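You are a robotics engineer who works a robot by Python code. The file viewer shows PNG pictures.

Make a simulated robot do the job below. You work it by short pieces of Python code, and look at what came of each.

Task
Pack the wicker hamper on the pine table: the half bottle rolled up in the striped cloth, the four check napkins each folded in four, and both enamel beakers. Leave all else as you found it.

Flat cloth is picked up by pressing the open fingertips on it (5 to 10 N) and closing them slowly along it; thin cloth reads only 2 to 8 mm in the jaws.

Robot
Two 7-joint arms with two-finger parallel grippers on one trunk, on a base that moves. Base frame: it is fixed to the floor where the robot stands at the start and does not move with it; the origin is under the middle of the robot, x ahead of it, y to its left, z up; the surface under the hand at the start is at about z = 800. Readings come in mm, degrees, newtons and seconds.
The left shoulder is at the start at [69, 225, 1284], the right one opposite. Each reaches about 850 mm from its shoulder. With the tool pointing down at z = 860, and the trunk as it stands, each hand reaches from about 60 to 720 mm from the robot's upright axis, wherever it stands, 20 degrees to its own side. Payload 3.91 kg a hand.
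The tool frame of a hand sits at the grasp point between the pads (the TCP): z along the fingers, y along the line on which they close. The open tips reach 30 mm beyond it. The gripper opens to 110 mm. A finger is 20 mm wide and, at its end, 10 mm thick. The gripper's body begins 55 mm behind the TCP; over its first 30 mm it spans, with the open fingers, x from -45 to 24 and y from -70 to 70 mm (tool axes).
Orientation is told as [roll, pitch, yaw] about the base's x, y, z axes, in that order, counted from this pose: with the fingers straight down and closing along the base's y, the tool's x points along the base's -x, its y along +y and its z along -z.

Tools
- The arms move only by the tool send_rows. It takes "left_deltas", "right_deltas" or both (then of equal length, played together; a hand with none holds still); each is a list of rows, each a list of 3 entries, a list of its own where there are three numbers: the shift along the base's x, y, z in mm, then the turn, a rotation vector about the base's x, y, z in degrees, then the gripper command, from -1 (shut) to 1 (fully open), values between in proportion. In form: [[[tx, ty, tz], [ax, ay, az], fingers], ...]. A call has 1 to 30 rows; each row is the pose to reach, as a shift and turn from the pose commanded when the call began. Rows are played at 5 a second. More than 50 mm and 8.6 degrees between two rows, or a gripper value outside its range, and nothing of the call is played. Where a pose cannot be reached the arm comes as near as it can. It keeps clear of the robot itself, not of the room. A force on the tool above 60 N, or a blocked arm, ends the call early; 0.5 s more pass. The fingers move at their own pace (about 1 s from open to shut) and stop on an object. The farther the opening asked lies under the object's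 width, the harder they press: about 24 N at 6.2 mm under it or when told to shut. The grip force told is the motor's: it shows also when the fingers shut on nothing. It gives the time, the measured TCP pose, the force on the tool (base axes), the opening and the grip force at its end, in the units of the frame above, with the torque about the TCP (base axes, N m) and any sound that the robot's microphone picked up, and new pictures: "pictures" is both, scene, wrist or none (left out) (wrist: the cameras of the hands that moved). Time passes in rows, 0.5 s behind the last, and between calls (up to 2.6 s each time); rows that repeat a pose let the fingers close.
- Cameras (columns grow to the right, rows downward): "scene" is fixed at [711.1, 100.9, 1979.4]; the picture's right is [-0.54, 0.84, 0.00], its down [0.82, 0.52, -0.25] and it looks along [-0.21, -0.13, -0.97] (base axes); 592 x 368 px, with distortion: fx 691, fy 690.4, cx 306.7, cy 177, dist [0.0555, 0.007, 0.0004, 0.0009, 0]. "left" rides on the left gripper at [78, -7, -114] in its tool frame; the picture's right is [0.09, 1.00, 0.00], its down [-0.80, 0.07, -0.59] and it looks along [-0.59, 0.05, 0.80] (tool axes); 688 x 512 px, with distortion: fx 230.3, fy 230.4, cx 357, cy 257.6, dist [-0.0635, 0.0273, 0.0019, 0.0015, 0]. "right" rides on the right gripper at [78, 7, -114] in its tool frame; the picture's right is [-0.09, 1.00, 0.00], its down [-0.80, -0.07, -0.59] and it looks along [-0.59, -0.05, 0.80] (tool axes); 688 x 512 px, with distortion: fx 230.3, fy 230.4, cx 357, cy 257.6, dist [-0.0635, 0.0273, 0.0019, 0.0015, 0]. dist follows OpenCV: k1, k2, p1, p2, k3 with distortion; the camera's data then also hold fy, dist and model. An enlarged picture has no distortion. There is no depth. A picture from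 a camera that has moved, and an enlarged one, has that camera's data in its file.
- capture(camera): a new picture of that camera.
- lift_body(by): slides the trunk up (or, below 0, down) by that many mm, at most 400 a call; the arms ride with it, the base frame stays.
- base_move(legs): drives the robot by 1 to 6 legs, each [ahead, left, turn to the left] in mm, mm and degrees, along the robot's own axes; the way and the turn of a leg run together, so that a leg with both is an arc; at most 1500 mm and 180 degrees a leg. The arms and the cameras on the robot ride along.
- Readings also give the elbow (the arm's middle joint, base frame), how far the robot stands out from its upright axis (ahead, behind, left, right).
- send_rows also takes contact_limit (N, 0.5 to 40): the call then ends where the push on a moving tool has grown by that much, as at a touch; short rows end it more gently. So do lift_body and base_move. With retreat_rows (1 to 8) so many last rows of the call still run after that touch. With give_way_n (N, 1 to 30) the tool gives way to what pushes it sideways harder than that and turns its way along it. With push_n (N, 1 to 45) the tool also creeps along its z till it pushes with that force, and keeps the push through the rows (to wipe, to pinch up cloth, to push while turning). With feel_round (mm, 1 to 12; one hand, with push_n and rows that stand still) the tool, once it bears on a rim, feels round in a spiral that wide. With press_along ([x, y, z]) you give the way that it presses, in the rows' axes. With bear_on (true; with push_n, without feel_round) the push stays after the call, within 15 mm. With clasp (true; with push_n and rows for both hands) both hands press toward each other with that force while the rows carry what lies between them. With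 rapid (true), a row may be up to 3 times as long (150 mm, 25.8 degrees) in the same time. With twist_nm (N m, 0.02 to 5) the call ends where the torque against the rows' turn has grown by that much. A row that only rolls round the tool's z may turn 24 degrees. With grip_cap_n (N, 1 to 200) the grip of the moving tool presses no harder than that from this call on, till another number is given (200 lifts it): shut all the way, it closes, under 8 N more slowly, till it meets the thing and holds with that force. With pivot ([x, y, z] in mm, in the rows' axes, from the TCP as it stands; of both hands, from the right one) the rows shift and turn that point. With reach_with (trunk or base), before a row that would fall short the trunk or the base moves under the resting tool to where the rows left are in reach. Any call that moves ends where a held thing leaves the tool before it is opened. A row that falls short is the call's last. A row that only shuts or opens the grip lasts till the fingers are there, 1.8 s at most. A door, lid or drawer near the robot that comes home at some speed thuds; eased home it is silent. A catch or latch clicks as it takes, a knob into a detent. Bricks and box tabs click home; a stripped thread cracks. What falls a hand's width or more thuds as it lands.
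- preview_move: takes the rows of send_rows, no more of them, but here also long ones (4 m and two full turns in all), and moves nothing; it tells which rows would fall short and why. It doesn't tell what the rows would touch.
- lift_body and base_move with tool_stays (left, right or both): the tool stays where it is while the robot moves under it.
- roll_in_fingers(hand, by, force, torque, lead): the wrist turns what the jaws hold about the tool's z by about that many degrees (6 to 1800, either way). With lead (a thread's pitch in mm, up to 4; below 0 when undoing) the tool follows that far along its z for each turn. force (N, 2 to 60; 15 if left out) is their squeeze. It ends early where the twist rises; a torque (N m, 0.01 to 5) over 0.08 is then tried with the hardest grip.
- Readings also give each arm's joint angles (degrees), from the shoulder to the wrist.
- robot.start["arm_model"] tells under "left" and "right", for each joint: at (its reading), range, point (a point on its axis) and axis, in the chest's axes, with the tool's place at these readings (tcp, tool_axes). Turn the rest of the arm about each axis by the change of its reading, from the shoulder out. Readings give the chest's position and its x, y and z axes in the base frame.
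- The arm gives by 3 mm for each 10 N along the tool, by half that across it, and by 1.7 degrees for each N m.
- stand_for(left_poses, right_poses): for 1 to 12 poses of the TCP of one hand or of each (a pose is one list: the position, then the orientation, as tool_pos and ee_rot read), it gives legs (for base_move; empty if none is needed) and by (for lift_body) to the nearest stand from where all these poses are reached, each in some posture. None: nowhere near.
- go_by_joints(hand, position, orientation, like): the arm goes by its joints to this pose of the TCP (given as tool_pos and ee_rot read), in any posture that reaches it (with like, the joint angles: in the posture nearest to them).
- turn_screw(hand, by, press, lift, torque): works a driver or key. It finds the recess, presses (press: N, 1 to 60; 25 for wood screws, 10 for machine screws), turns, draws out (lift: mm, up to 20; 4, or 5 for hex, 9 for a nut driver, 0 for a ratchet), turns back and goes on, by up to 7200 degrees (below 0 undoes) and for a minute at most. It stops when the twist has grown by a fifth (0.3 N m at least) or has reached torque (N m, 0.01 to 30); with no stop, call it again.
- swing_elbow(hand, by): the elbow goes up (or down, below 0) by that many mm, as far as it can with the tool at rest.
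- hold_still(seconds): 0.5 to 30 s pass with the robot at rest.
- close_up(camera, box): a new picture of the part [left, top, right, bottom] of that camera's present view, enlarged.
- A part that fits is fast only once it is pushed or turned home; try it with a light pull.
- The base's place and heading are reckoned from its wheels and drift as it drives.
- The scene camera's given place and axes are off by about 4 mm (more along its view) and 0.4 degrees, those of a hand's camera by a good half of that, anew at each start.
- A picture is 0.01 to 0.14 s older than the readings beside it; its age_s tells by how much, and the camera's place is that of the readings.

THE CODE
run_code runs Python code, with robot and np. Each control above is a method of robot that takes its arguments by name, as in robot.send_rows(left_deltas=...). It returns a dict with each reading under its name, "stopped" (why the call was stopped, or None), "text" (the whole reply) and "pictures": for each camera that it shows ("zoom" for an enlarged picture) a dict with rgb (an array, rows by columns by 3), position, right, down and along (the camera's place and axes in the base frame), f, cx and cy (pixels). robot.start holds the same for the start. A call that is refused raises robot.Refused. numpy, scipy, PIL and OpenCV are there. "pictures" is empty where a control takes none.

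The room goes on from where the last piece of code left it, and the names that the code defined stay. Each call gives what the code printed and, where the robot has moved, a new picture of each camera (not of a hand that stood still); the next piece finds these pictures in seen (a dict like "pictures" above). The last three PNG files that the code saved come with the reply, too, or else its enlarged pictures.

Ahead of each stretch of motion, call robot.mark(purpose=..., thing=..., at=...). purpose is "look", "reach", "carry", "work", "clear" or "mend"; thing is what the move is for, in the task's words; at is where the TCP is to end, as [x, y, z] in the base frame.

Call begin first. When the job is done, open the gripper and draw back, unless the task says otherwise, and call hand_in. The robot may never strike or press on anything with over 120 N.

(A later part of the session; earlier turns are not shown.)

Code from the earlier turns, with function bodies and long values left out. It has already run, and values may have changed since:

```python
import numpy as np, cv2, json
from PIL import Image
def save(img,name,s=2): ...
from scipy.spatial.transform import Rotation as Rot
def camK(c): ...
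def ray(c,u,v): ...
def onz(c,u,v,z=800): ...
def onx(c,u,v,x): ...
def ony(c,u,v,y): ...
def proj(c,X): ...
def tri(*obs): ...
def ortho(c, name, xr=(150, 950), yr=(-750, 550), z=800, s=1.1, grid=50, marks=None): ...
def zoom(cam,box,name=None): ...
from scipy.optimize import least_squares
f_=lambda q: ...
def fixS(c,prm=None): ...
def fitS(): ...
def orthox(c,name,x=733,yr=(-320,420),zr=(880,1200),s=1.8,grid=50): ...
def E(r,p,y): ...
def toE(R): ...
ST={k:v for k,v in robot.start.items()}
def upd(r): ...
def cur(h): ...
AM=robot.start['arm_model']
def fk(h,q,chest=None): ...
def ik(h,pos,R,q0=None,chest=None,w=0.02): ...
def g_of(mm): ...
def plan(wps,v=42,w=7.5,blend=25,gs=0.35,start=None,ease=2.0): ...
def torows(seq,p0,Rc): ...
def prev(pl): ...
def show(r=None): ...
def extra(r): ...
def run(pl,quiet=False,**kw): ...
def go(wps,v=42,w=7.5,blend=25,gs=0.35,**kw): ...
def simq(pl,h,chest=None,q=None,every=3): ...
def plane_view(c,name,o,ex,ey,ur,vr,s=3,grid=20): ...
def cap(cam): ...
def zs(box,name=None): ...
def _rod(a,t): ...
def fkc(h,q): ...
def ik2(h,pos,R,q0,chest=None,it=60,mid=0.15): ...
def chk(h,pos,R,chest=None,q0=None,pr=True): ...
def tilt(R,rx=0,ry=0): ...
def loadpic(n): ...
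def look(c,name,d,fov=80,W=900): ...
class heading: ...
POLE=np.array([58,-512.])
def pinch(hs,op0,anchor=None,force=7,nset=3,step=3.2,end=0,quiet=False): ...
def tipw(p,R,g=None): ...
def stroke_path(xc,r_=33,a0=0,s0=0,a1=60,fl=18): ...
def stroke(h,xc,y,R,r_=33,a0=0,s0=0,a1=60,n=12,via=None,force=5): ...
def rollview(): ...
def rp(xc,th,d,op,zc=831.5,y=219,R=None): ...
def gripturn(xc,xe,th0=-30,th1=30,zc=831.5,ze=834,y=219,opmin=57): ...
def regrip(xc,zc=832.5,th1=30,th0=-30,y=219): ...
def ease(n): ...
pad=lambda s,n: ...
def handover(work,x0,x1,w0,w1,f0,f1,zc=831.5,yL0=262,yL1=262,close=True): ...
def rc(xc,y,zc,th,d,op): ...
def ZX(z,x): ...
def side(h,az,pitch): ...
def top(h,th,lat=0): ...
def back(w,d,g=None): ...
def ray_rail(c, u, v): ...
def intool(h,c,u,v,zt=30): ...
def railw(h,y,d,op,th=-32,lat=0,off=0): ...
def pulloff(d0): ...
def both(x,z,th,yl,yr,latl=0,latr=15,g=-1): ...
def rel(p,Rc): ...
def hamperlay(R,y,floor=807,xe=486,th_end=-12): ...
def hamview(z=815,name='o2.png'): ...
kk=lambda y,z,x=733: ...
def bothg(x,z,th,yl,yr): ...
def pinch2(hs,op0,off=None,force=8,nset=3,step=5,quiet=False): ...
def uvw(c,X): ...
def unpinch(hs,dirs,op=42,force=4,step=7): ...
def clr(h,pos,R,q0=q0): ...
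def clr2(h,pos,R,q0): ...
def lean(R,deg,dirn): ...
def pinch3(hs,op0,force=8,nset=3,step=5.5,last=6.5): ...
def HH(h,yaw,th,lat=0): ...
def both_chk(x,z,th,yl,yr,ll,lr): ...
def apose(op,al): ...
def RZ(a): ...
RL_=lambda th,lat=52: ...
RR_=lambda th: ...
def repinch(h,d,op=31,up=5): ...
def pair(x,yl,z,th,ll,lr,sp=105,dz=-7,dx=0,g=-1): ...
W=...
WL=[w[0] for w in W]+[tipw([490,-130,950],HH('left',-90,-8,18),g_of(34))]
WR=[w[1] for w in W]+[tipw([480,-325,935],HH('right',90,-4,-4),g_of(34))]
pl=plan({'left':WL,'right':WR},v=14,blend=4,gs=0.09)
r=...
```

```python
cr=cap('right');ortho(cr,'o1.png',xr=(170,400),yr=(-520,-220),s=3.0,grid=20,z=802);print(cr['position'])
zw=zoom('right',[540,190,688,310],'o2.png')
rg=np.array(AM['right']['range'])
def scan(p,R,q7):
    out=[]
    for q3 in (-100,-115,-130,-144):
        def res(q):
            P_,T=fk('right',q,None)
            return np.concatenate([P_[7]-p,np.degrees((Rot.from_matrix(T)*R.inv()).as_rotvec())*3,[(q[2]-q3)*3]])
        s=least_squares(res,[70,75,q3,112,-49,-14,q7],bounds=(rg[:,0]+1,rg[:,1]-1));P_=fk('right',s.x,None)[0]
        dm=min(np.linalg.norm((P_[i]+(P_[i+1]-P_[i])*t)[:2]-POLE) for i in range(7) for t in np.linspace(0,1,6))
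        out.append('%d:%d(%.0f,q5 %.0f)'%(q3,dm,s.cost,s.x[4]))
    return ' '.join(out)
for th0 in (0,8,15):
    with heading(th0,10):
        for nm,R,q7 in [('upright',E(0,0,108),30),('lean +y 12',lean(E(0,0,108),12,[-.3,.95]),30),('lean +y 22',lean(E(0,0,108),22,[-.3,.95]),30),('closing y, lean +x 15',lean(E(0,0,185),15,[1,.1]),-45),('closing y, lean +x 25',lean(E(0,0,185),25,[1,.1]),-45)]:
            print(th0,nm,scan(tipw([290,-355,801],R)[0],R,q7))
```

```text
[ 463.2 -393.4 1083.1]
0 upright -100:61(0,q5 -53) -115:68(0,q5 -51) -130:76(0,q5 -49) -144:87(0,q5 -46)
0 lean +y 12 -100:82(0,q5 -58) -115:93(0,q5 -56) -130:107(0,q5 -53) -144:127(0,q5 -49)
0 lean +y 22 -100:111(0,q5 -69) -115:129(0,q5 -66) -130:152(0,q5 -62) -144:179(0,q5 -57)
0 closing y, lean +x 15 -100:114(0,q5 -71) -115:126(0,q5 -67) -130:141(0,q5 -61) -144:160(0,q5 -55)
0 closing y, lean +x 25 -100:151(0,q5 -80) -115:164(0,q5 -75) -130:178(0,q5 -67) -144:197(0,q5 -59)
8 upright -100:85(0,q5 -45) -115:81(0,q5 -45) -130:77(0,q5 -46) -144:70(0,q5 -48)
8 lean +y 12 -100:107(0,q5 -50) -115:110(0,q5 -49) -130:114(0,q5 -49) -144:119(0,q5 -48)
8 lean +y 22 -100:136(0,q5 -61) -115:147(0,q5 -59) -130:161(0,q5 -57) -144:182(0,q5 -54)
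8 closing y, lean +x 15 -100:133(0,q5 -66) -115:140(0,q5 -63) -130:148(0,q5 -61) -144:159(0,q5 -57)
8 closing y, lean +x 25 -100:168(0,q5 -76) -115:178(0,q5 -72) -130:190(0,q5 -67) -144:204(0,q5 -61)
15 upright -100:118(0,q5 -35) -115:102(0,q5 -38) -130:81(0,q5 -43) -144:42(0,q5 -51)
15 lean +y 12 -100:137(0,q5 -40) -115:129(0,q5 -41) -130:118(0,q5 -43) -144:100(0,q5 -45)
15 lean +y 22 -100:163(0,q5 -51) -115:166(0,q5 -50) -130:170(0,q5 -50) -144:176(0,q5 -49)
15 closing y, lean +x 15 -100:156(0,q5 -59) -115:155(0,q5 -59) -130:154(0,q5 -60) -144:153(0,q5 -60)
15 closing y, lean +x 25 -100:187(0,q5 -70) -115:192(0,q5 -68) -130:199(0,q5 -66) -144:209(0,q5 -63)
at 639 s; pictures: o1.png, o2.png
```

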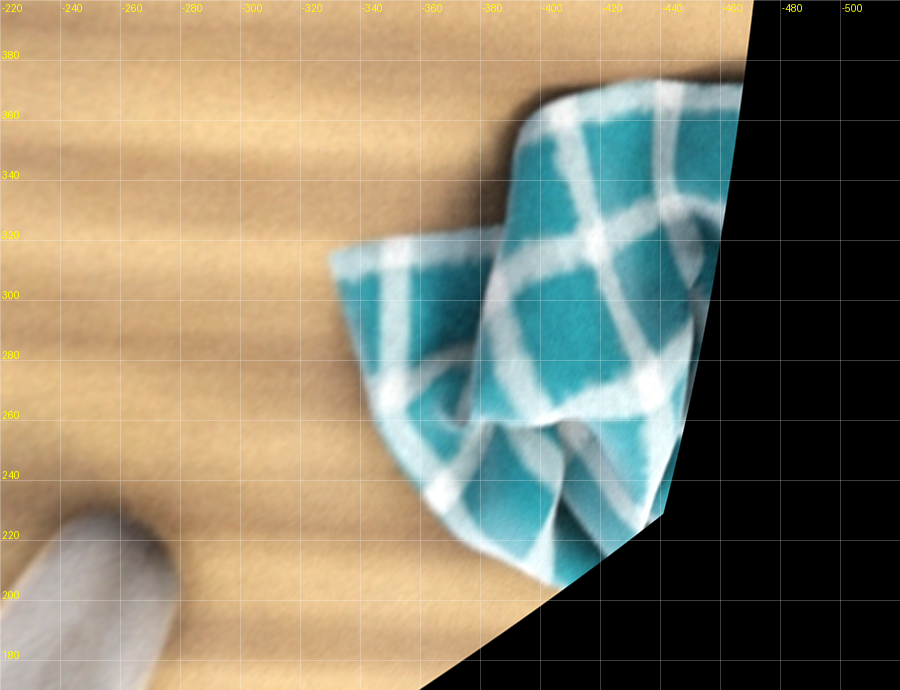

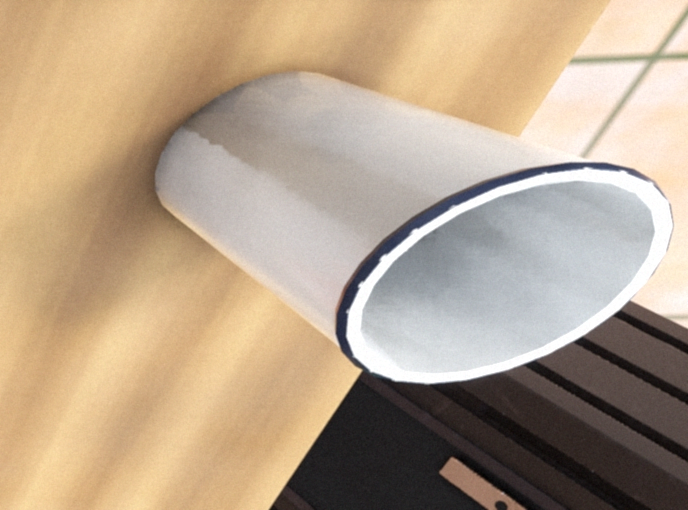

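```python
for th0,dz in ((-8,10),(-14,10),(-14,-60),(-18,10)):
    with heading(th0,dz):
        print('heading',th0,dz)
        for x,z,th in [(570,1010,-20),(600,940,-24),(484,838,-8),(484,900,-6)]:
            l=tipw([x,-392,z],HH('left',-90,th,34));r_=tipw([x,-497,z],HH('right',90,th,-16))
            q,ep,er,mg,el=ik2('left',l[0],l[1],[70,-15,-90,45,-50,-20,45])
            print('  ',(x,z),'L',q.round(0),round(ep),round(mg),'| R',scan(r_[0],r_[1],20))
```

```text
heading -8 10
   (570, 1010) L [ 69. -22. -48.  26. -43. -36.  12.] 82 1 | R -100:130(0,q5 -69) -115:135(0,q5 -64) -130:144(0,q5 -58) -144:158(0,q5 -51)
   (600, 940) L [ 67. -22. -46.  10. -28. -28.  -6.] 156 1 | R -100:146(0,q5 -56) -115:154(0,q5 -51) -130:165(0,q5 -46) -144:180(0,q5 -39)
   (484, 838) L [ 54. -22. -51.  14. -34. -27.   5.] 146 1 | R -100:128(0,q5 -62) -115:140(0,q5 -57) -130:154(0,q5 -52) -144:171(0,q5 -45)
   (484, 900) L [ 57. -22. -51.  26. -44. -32.  17.] 86 1 | R -100:125(0,q5 -72) -115:133(0,q5 -67) -130:146(0,q5 -61) -144:161(0,q5 -53)
heading -14 10
   (570, 1010) L [ 78. -17. -78.  35. -49. -16.  46.] 0 6 | R -100:131(0,q5 -69) -115:137(0,q5 -63) -130:148(0,q5 -56) -144:164(0,q5 -47)
   (600, 940) L [ 63. -22. -46.  21. -30. -32.  -2.] 16 1 | R -100:147(0,q5 -56) -115:155(0,q5 -51) -130:167(0,q5 -45) -144:182(0,q5 -38)
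   (484, 838) L [ 54. -22. -58.  24. -37. -26.  17.] 11 1 | R -100:126(0,q5 -62) -115:138(0,q5 -58) -130:153(0,q5 -52) -144:170(0,q5 -44)
   (484, 900) L [ 67. -18. -80.  36. -47. -12.  50.] 0 5 | R -100:123(0,q5 -72) -115:133(0,q5 -66) -130:147(0,q5 -60) -144:163(0,q5 -51)
heading -14 -60
   (570, 1010) L [ 87. -16. -78.  37. -56. -12.  53.] 0 7 | R -100:131(0,q5 -76) -115:134(0,q5 -70) -130:142(0,q5 -62) -144:156(0,q5 -53)
   (600, 940) L [ 78. -19. -74.  27. -46. -17.  36.] 0 4 | R -100:142(0,q5 -63) -115:148(0,q5 -58) -130:158(0,q5 -51) -144:173(0,q5 -43)
   (484, 838) L [ 66. -16. -79.  40. -47. -16.  50.] 0 7 | R -100:114(0,q5 -71) -115:123(0,q5 -65) -130:137(0,q5 -59) -144:156(0,q5 -50)
   (484, 900) L [ 74. -14. -79.  45. -54. -12.  59.] 0 9 | R -100:116(0,q5 -80) -115:122(0,q5 -74) -130:134(0,q5 -66) -144:151(0,q5 -57)
heading -18 10
   (570, 1010) L [ 78.  -8. -78.  45. -50. -19.  50.] 0 15 | R -100:133(0,q5 -68) -115:140(0,q5 -62) -130:151(0,q5 -55) -144:168(0,q5 -45)
   (600, 940) L [ 71. -13. -79.  31. -38. -17.  36.] 0 10 | R -100:151(0,q5 -55) -115:158(0,q5 -51) -130:170(0,q5 -45) -144:184(0,q5 -37)
   (484, 838) L [ 60. -14. -80.  35. -40. -15.  44.] 0 9 | R -100:127(0,q5 -63) -115:139(0,q5 -58) -130:154(0,q5 -52) -144:171(0,q5 -44)
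   (484, 900) L [ 65. -10. -78.  45. -48. -16.  53.] 0 13 | R -100:125(0,q5 -72) -115:134(0,q5 -66) -130:149(0,q5 -59) -144:166(0,q5 -50)
at 639 s; pictures: none, as the robot has not moved
```

```python
zr=zoom('right',[240,120,420,280],'o1.png');sc=zs([115,70,245,195],'o2.png')
a_=ortho(zr,None,xr=(440,640),yr=(-400,-190),s=3.2,grid=20,z=835);b_=ortho(sc,None,xr=(440,640),yr=(-400,-190),s=3.2,grid=20,z=835)
Image.fromarray(np.hstack([a_,b_])).save('o3.png')
```

```text
at 639 s; pictures: o1.png, o2.png, o3.png
```

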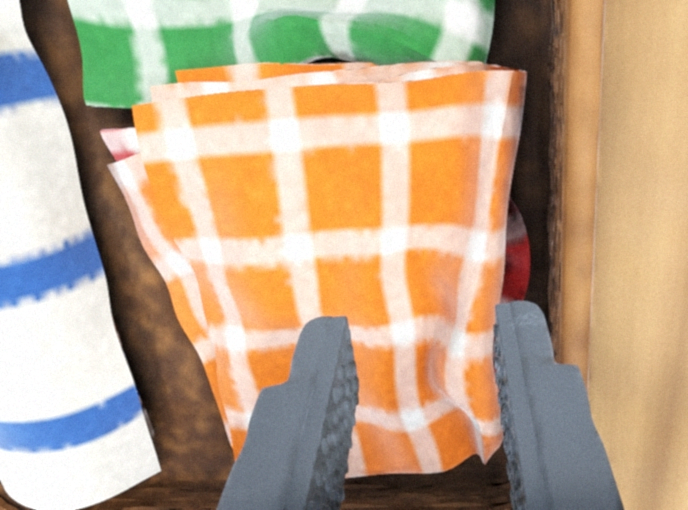

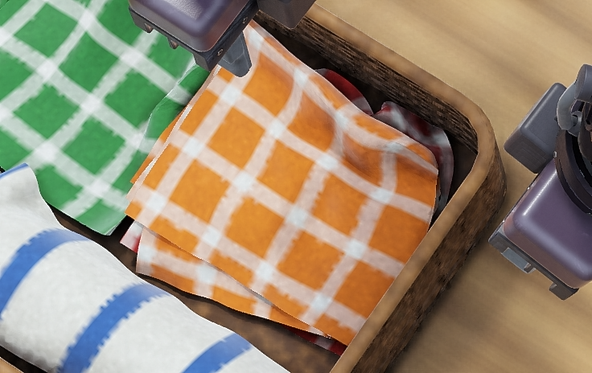

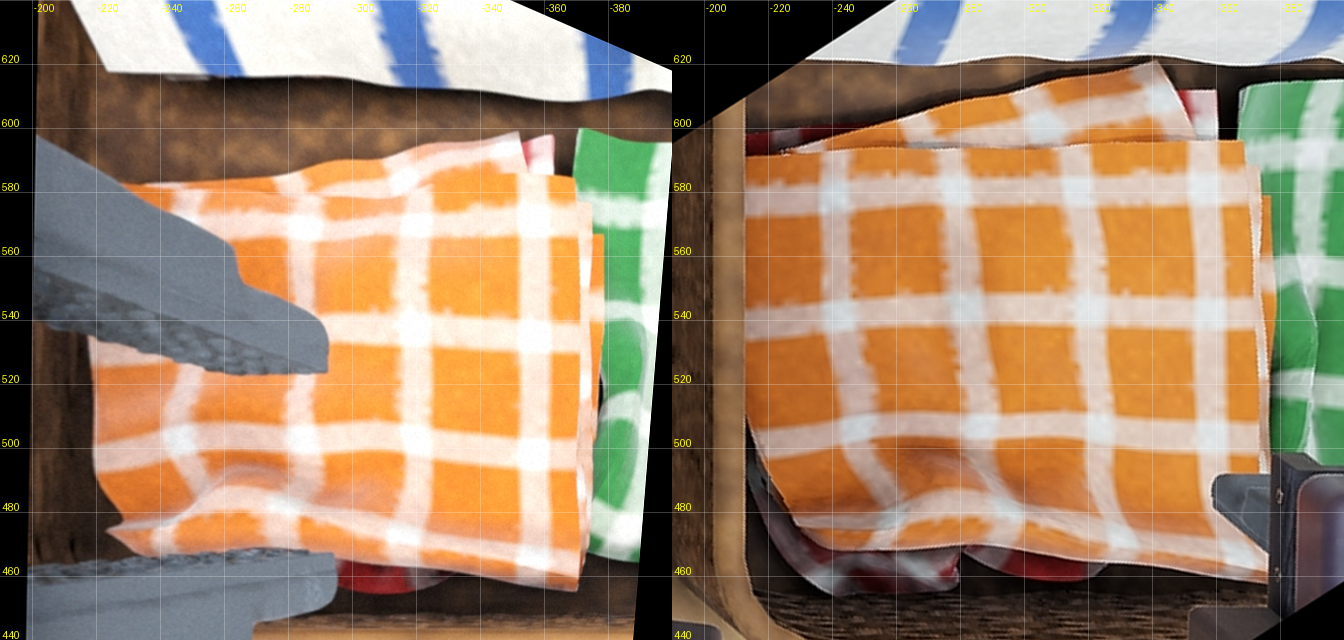

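```python
RT=lean(E(0,0,103),26,[-.22,.97]);tT=np.array([289,-361,805.])
robot.mark(purpose='reach',thing='teal check napkin, free corner',at=tipw(tT,RT)[0].tolist())
pl=plan({'right':[tipw([390,-325,925],lean(E(0,0,98),20,[.3,.95]),g_of(41)),tipw(tT+[8,6,45],lean(E(0,0,103),28,[-.1,.97]),g_of(41))],
         'left':[([490,30,995],HH('left',-90,-6,35),g_of(40)),([480,200,1010],RZ(10)*HH('left',-90,0,58),g_of(40))]},v=32,w=7)
r=prev(pl);q=simq(pl,'right',every=2)
```

```text
every row is in reach
0 [ 471. -323.  964.] [ 102.   57. -118.  101.  -72.   -4.   43.] 0.0 0.0 elbow [ 247. -468. 1321.]
2 [ 438. -319.  959.] [ 102.   54. -120.  105.  -78.   -5.   46.] 0.0 0.0 elbow [ 258. -460. 1323.]
4 [ 404. -317.  954.] [ 101.   51. -122.  109.  -83.   -6.   50.] 0.0 0.0 elbow [ 270. -450. 1323.]
6 [ 370. -321.  935.] [ 100.   51. -126.  114.  -83.  -12.   55.] 0.0 0.0 elbow [ 272. -448. 1317.]
8 [ 336. -330.  909.] [  96.   51. -130.  119.  -81.  -22.   59.] 0.0 0.0 elbow [ 269. -452. 1304.]
10 [ 303. -339.  882.] [  92.   51. -134.  122.  -79.  -32.   64.] 0.0 0.0 elbow [ 271. -450. 1287.]
11 [ 296. -341.  876.] [  91.   50. -135.  122.  -79.  -34.   65.] 0.0 0.0 elbow [ 272. -449. 1282.]
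at 639 s; pictures: scene
```

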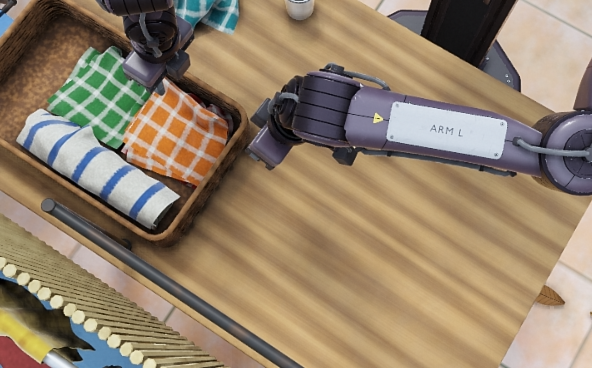

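```python
r=run(pl);print(ST['right_elbow'])
cr=cap('right');ortho(cr,'o1.png',xr=(170,400),yr=(-480,-220),s=3.0,grid=20,z=802)
print(scan(tipw(tT,RT)[0],RT,60))
```

```text
>> left joints allow a turn about the tool's z of: [220.0, -140.0]
  >> right joints allow a turn about the tool's z of: [100.0, -240.0]
  >> stops so far: 1
L [479.8, 200.3, 1010.5] [0.1, -57.8, -80.0] F [-1.4, 1.5, -0.1] op 39.5 gf 0.1 q [45, 71, -58, 101, -46, 32, 40]
R [294.6, -340.0, 877.1] [3.9, 28.0, 103.8] F [1.1, -1.1, -2.7] op 40.0 gf 0.0 q [94, 48, -140, 123, -76, -32, 67]
t 642.3 chest [2.4, -0.7, 1294.5] base [3.9, 0.6, -0.1]
[282.0, -438.0, 1294.0]
-100:128(0,q5 -78) -115:147(0,q5 -74) -130:171(0,q5 -70) -144:200(0,q5 -63)
at 642 s; pictures: scene, right, left, o1.png
```

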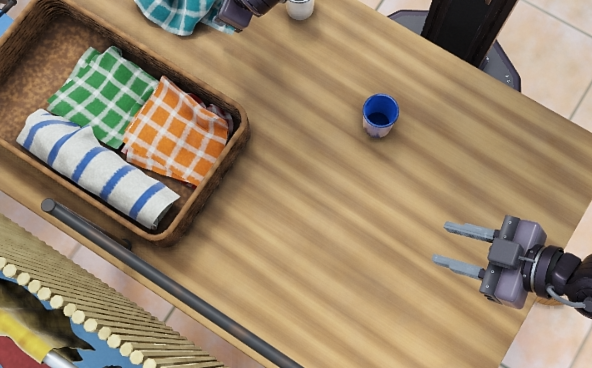

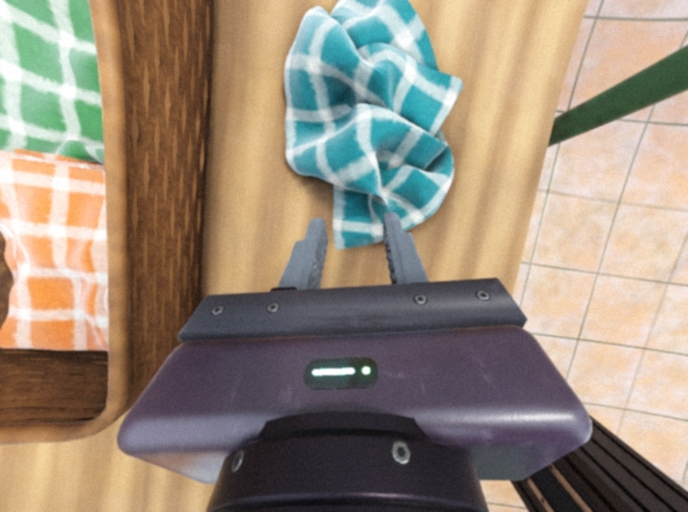

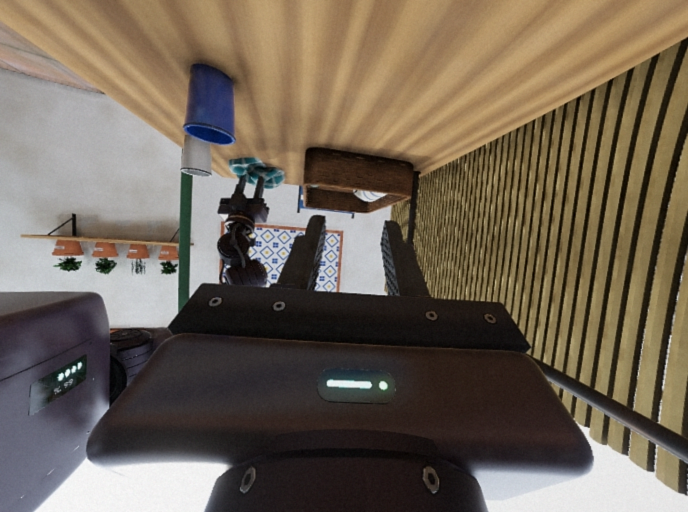

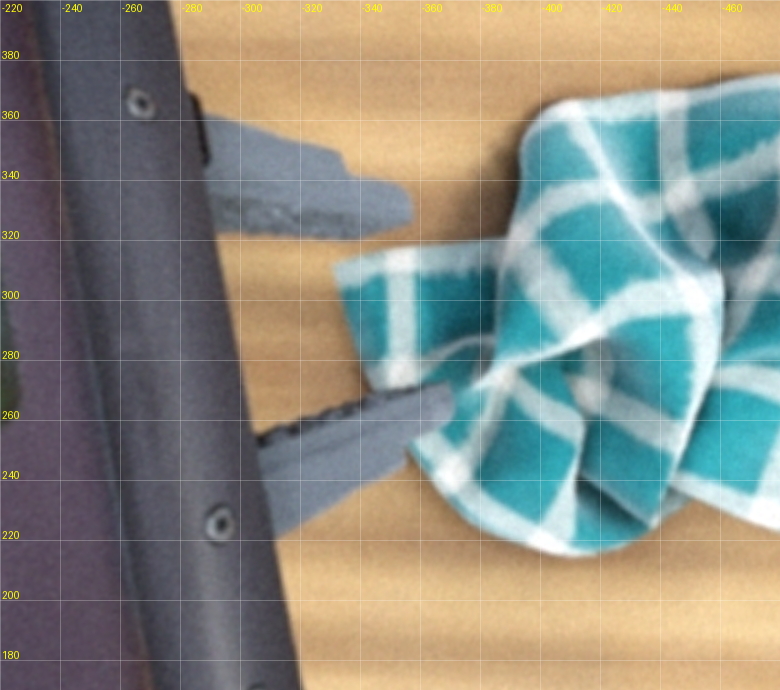

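```python
import inspect, time
print(cur('right'),cur('left'))
```

```text
(array([ 294.6, -340. ,  877.1]), Rotation.from_matrix(array([[ 0.21061254, -0.97650207,  0.04567337],
                            [-0.85746067, -0.20697155, -0.47108807],
                            [ 0.46947156,  0.06005394, -0.88090293]]))) (array([ 479.8,  200.3, 1010.5]), Rotation.from_matrix(array([[-9.25329943e-02,  9.84549795e-01,  1.48658490e-01],
                            [ 5.24780688e-01,  1.75102361e-01, -8.33033248e-01],
                            [-8.46193166e-01,  9.30044080e-04, -5.32875464e-01]])))
at 642 s; pictures: none, as the robot has not moved
```

```python
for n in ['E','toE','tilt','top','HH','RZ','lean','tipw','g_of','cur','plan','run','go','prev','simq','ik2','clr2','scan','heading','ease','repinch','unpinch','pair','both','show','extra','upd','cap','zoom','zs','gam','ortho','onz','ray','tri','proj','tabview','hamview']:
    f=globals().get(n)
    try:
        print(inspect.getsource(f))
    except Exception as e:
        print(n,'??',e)
from PIL import Image
cS=cap('scene'); cR=cap('right')
Image.fromarray(cS['rgb']).resize((1184,736),Image.LANCZOS).save('s.png')
Image.fromarray(cR['rgb']).resize((1376,1024),Image.LANCZOS).save('r.png')
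```

```text
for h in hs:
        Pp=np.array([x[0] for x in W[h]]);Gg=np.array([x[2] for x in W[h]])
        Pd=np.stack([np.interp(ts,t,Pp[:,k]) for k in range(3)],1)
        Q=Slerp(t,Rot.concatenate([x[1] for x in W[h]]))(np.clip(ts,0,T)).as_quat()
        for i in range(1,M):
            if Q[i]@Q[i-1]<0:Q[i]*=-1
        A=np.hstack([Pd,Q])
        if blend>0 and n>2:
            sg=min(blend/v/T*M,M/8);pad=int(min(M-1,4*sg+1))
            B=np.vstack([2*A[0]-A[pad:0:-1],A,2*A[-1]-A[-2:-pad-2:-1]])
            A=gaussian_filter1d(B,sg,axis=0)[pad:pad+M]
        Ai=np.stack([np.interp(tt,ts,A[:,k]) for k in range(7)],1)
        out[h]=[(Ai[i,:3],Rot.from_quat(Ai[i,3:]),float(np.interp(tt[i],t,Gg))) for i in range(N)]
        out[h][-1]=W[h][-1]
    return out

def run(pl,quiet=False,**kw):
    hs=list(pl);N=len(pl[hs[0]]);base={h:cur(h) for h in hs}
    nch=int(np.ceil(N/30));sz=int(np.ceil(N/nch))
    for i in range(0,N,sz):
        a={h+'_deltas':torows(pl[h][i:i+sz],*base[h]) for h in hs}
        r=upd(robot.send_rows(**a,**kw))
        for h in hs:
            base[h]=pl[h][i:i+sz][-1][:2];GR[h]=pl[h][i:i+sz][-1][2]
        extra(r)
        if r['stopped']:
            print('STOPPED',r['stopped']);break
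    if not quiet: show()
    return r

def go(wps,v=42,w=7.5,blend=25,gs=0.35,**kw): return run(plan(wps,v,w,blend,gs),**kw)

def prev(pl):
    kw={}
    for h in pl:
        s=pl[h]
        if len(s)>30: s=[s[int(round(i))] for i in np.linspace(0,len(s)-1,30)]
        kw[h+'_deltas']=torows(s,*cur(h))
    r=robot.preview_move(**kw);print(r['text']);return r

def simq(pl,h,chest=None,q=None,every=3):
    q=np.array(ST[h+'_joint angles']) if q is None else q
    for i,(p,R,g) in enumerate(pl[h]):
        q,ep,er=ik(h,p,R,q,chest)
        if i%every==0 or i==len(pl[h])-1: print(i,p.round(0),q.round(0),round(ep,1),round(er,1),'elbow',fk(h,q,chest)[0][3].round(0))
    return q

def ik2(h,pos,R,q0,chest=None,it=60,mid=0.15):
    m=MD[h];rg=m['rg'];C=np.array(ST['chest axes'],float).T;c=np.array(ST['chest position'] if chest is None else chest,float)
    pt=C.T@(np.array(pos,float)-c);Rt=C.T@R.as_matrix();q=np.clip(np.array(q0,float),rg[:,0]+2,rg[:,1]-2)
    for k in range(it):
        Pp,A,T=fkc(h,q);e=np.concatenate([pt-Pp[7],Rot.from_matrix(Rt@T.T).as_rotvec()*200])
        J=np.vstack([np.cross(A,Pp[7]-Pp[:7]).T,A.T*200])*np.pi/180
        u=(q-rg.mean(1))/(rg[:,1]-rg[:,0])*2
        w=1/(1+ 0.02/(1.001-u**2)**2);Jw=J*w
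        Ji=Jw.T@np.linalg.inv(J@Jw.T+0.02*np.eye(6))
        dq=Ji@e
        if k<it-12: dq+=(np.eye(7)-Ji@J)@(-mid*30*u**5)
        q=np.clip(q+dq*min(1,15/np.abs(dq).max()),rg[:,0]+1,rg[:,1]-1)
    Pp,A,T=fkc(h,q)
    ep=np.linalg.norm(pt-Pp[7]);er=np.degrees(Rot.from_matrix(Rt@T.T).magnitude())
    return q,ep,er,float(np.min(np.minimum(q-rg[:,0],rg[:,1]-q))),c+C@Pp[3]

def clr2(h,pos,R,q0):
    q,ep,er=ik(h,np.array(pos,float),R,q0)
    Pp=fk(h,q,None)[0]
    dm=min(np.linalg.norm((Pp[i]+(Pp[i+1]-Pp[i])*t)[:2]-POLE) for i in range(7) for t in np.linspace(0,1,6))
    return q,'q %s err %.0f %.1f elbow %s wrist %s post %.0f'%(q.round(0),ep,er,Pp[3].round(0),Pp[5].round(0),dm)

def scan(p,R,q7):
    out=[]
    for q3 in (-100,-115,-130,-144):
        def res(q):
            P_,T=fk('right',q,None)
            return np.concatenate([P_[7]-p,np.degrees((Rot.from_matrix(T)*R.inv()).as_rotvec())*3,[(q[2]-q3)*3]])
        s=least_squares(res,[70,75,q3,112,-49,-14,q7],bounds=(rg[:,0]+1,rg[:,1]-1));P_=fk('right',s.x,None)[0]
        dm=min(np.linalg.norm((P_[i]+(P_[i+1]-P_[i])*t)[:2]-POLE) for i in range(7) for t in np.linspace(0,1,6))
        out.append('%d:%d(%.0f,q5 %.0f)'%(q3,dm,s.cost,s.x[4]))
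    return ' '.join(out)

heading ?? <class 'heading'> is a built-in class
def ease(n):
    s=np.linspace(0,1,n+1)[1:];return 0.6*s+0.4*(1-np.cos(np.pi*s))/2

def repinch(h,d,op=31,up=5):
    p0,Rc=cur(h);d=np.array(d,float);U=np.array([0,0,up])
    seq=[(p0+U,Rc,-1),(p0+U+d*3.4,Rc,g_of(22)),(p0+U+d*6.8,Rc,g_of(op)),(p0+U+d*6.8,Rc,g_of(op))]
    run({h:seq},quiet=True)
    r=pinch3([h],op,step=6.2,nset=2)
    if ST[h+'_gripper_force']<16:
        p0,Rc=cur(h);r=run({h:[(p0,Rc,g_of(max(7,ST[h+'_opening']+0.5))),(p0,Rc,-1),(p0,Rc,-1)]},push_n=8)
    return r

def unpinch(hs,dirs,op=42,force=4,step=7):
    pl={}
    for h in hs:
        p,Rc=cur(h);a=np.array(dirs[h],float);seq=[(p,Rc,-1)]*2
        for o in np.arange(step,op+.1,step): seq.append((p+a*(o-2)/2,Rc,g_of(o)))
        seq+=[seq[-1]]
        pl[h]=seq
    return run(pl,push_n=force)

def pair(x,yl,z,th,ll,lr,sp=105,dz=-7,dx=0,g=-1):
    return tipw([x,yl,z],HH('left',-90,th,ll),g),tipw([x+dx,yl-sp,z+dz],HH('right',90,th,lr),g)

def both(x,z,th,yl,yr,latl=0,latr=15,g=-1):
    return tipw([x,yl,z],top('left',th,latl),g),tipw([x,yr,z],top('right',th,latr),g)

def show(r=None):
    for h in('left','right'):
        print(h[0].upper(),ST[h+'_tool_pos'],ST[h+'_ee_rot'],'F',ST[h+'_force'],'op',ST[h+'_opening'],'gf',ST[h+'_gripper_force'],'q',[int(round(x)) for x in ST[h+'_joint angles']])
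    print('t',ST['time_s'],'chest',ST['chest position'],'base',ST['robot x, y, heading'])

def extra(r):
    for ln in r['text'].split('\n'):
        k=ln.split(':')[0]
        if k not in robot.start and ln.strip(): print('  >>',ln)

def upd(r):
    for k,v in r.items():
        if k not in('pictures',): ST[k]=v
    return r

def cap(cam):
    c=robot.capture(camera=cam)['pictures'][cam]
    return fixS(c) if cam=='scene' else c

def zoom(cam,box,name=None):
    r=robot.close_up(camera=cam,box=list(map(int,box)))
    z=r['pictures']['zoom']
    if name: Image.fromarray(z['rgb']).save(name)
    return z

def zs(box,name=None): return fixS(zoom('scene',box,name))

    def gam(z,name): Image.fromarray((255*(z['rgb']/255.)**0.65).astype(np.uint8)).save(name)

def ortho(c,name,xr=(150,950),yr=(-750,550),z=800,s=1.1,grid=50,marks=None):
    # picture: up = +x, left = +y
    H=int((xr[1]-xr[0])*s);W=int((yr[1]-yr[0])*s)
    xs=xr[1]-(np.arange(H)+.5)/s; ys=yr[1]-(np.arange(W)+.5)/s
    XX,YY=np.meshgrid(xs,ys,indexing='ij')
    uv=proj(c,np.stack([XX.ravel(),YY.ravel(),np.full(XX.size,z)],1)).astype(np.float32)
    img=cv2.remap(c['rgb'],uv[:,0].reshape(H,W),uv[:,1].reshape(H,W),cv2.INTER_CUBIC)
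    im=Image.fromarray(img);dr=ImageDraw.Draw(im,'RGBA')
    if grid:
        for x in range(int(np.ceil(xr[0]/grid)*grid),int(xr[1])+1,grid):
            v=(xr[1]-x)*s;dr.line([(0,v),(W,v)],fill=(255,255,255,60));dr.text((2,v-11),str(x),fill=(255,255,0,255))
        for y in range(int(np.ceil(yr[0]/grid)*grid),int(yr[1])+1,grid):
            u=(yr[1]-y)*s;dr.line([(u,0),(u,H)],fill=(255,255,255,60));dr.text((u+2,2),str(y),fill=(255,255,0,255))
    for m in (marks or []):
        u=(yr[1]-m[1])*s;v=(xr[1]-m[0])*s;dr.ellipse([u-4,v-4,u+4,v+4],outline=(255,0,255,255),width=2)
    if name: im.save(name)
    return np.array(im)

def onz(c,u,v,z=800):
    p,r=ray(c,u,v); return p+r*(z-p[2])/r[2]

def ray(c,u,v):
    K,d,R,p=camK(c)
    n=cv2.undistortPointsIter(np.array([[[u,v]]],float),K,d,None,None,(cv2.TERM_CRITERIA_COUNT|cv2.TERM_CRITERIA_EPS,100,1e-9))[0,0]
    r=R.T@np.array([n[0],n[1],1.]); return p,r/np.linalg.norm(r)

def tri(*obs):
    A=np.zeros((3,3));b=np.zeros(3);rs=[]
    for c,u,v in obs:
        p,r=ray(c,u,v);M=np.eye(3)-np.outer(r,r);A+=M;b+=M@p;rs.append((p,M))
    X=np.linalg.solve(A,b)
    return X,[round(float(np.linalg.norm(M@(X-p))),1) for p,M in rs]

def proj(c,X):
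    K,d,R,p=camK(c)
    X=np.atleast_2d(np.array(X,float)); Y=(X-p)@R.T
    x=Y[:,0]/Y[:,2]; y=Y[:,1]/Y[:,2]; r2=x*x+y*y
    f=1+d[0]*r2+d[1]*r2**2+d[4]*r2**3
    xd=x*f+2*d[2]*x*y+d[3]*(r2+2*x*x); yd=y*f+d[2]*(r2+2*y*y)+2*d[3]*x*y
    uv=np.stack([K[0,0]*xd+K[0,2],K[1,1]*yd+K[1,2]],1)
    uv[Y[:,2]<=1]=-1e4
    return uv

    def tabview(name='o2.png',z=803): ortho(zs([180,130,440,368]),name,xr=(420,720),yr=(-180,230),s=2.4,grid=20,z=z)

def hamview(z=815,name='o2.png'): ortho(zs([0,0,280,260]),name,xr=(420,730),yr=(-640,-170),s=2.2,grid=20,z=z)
at 642 s; pictures: s.png, r.png
```

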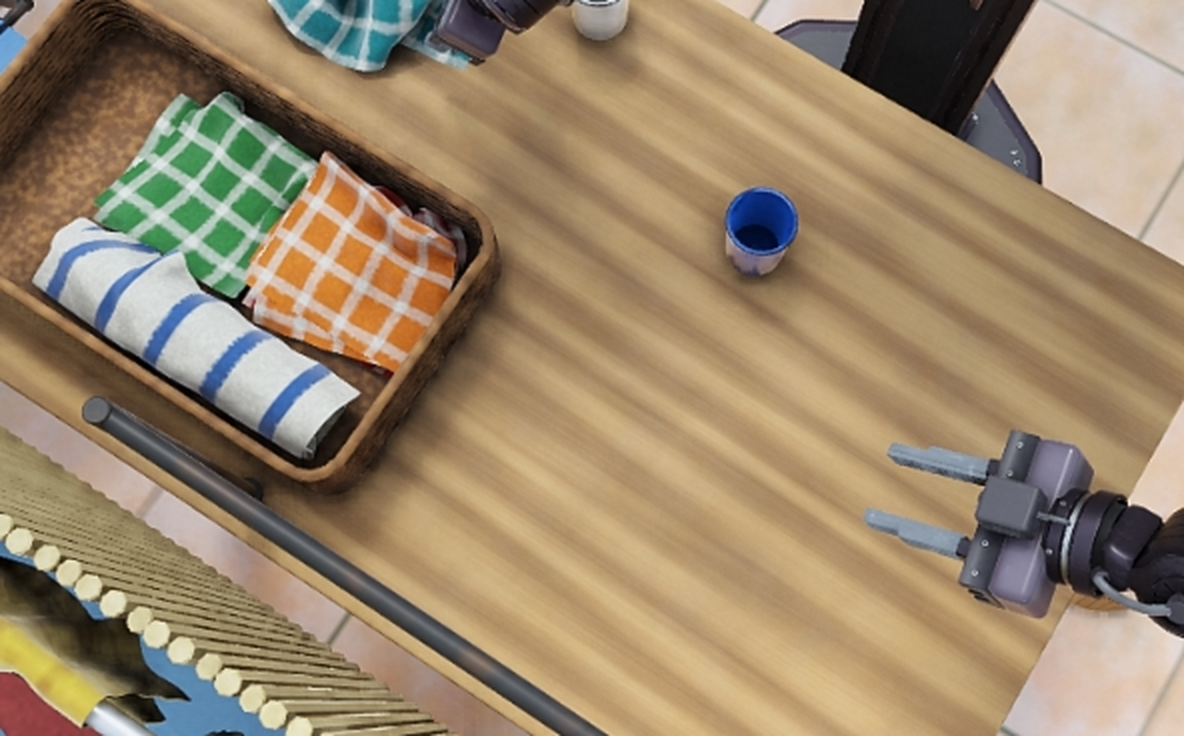

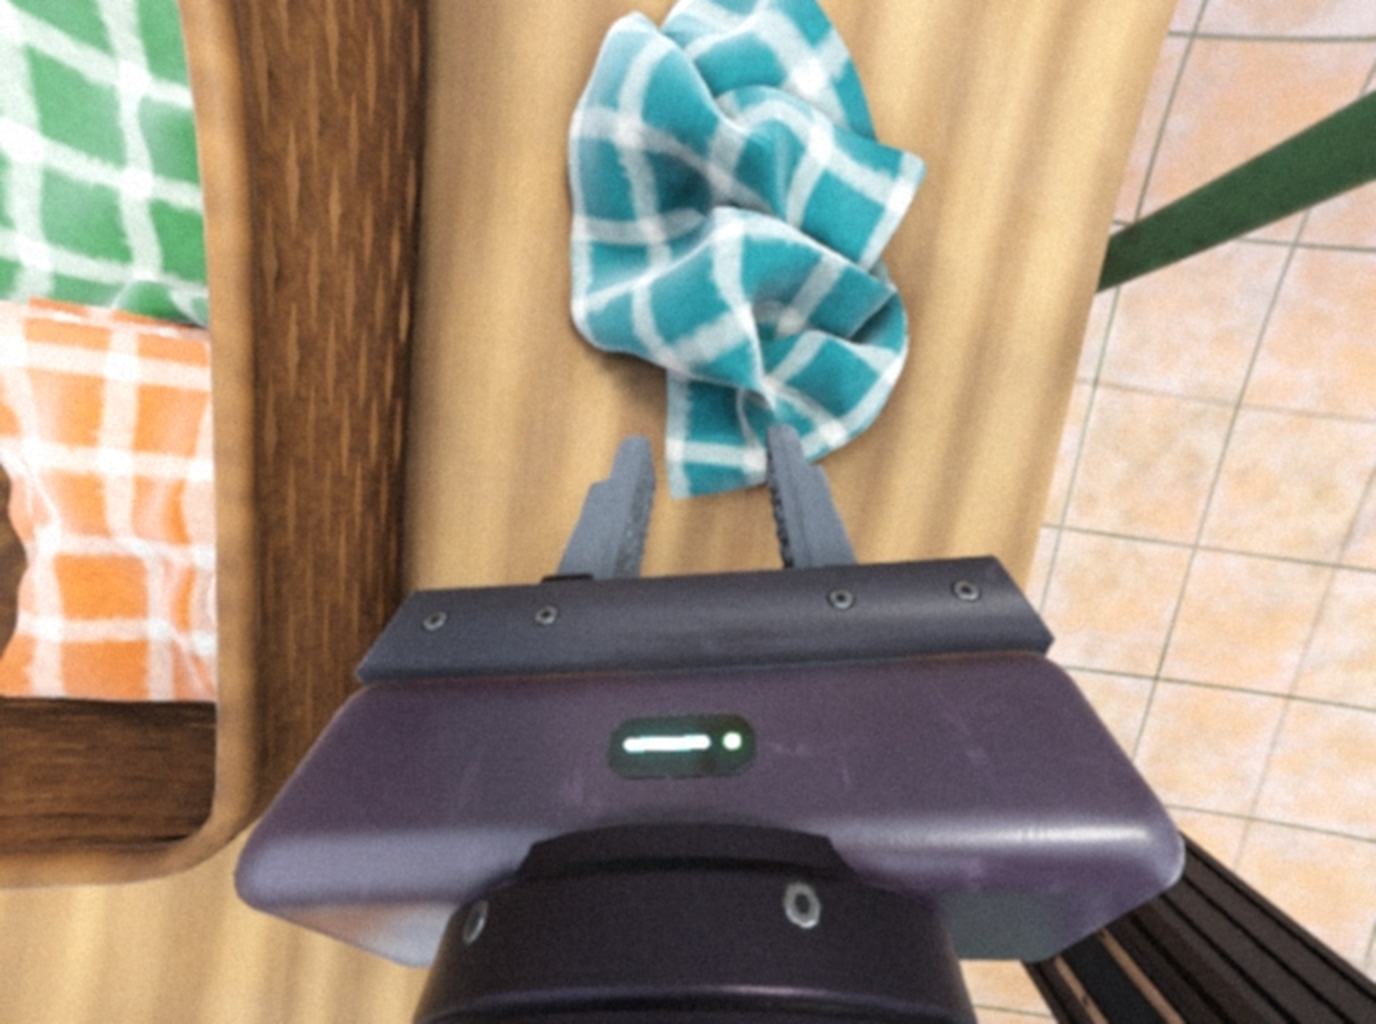

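```python
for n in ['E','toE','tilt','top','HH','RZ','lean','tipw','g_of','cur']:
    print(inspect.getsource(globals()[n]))
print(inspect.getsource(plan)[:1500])
RT=lean(E(0,0,103),26,[-.22,.97]); tT=np.array([289,-361,805.])
yv=RT.as_matrix()[:,1]; xv=RT.as_matrix()[:,0]
mk=[]
for s in(-1,1):
    for a in(20.5,30.5):
        for b in(-9,9):
            mk.append(tT+yv*s*a+xv*b)
z=zoom('right',[280,130,470,290])
ortho(z,'o2.png',xr=(220,380),yr=(-450,-300),s=5,grid=10,z=802,marks=mk)
print(toE(RT),yv,xv)
```

```text
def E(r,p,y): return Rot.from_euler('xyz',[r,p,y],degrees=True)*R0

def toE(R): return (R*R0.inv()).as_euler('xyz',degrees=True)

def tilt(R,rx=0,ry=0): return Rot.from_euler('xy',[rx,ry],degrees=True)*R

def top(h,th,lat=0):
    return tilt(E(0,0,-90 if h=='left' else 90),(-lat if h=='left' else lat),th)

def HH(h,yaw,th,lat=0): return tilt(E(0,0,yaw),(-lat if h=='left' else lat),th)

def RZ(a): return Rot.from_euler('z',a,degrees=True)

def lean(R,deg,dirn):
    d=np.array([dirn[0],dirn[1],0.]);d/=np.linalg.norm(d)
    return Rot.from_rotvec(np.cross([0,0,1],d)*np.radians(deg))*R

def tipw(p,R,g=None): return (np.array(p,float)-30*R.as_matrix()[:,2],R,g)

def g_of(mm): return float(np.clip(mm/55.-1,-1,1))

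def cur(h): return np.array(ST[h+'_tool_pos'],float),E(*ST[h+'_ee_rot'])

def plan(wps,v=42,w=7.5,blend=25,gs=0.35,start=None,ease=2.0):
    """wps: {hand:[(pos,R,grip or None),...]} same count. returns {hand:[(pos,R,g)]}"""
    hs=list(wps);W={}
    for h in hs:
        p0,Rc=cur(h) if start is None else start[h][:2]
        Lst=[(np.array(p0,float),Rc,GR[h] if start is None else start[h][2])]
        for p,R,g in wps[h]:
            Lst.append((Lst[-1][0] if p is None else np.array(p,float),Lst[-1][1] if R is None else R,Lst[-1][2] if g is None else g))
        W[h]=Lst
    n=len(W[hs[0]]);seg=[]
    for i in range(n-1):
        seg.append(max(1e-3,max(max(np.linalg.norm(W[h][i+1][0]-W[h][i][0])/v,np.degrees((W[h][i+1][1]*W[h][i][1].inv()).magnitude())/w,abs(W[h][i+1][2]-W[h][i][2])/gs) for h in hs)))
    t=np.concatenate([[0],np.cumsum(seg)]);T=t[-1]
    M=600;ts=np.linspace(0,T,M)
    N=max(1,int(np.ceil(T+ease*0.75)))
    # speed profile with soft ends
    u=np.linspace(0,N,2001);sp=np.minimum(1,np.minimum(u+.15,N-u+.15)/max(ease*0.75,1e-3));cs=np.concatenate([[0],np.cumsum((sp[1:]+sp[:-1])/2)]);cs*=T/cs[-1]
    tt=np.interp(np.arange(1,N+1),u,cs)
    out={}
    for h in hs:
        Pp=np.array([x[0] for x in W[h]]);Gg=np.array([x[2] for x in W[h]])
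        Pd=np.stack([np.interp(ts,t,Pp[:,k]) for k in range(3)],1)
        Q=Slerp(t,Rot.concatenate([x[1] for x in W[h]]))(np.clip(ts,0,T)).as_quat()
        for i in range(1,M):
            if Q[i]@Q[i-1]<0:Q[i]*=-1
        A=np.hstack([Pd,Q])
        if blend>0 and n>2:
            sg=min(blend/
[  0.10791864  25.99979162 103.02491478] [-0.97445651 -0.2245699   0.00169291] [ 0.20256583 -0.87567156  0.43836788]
at 642 s; pictures: o2.png
```

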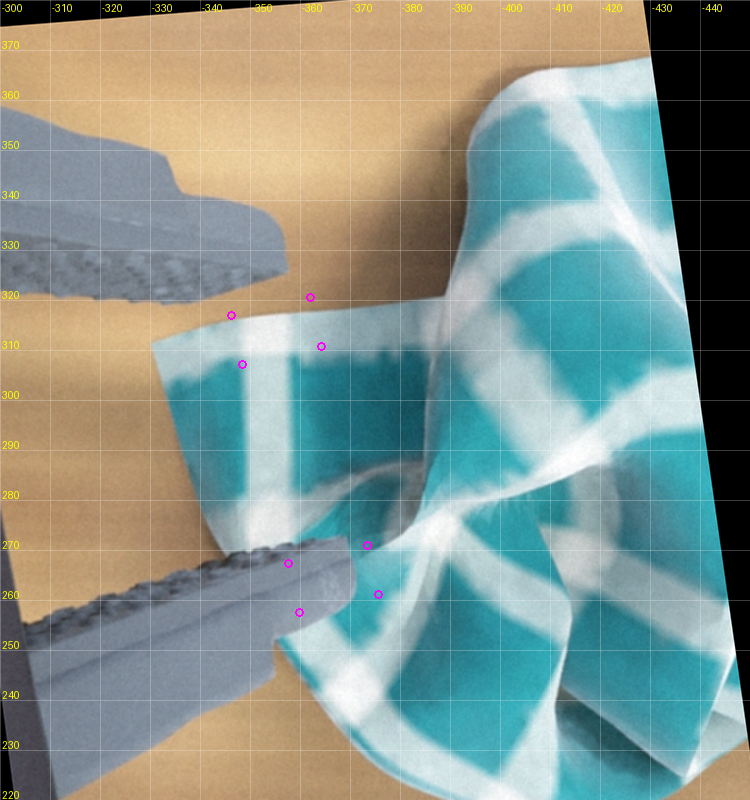

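```python
tT=np.array([287.5,-362,807.])
w=tipw(tT,RT,g_of(41))
robot.mark(purpose='reach',thing='corner of the teal check napkin',at=list(map(float,w[0].round(0))))
pl=plan({'right':[w]},v=18,w=5)
simq(pl,'right')
r=run(pl)
robot.mark(purpose='work',thing='pinch the corner of the teal check napkin',at=list(map(float,w[0].round(0))))
r=pinch3(['right'],41)
```

```text
0 [ 293. -341.  872.] [  93.   48. -140.  122.  -75.  -33.   65.] 0.0 0.0 elbow [ 279. -439. 1293.]
3 [ 286. -348.  839.] [  90.   50. -143.  120.  -65.  -40.   59.] 0.0 0.0 elbow [ 269. -447. 1278.]
4 [ 285. -349.  834.] [  89.   51. -144.  119.  -64.  -40.   58.] 0.0 0.0 elbow [ 268. -448. 1276.]
  >> right joints allow a turn about the tool's z of: [120.0, -230.0]
  >> stops so far: 1
L [479.6, 200.0, 1010.9] [0.1, -57.8, -80.1] F [-0.9, -1.5, 0.5] op 39.5 gf 0.1 q [45, 71, -58, 101, -46, 32, 40]
R [285.2, -349.7, 833.7] [0.0, 26.2, 102.8] F [1.5, -1.7, -1.5] op 40.0 gf 0.1 q [85, 54, -138, 119, -67, -43, 56]
t 643.7 chest [2.4, -0.6, 1294.8] base [4.0, 0.6, -0.1]
  >> left_mean force: [-2.0, -0.92, -1.86]
  >> right_mean force: [-0.15, -1.68, 9.31]
  >> right joints allow a turn about the tool's z of: [120.0, -230.0]
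  >> stops so far: 1
L [479.3, 200.8, 1010.7] [0.1, -57.8, -80.1] F [-2.2, -1.4, -2.3] op 39.5 gf 0.0 q [45, 70, -58, 100, -46, 32, 40]
R [284.9, -351.3, 832.2] [0.4, 26.3, 103.4] F [-0.8, -1.9, 10.5] op 5.8 gf 4.5 q [84, 54, -138, 119, -67, -43, 55]
t 651.5 chest [1.4, 0.4, 1294.8] base [4.0, 0.6, -0.1]
at 652 s; pictures: scene, right
```

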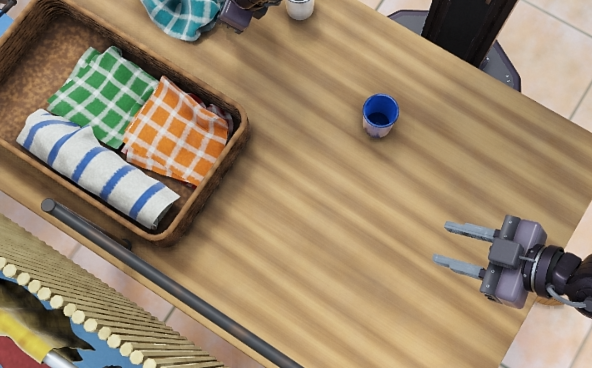

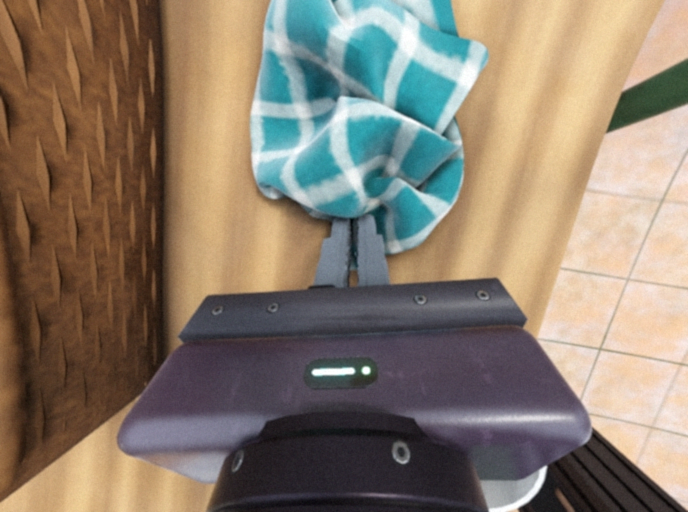

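```python
p0,Rc=cur('right')
r=run({'right':[(p0,Rc,g_of(7)),(p0,Rc,-1),(p0,Rc,-1)]},push_n=8)
z=zoom('right',[290,170,430,300],'z.png')
```

```text
>> left_mean force: [-2.24, -1.45, -2.21]
  >> right_mean force: [-1.2, -1.62, 8.98]
  >> right joints allow a turn about the tool's z of: [120.0, -230.0]
  >> stops so far: 1
L [479.2, 200.8, 1010.9] [0.2, -57.9, -80.1] F [-2.4, -1.4, -2.1] op 39.5 gf 0.0 q [45, 70, -58, 100, -46, 32, 40]
R [285.3, -351.3, 832.2] [0.1, 25.9, 103.1] F [-1.2, -1.6, 10.4] op 2.2 gf 24.4 q [85, 55, -138, 119, -66, -43, 54]
t 652.5 chest [1.4, 0.5, 1294.9] base [4.0, 0.6, -0.1]
at 653 s; pictures: scene, right, z.png
```

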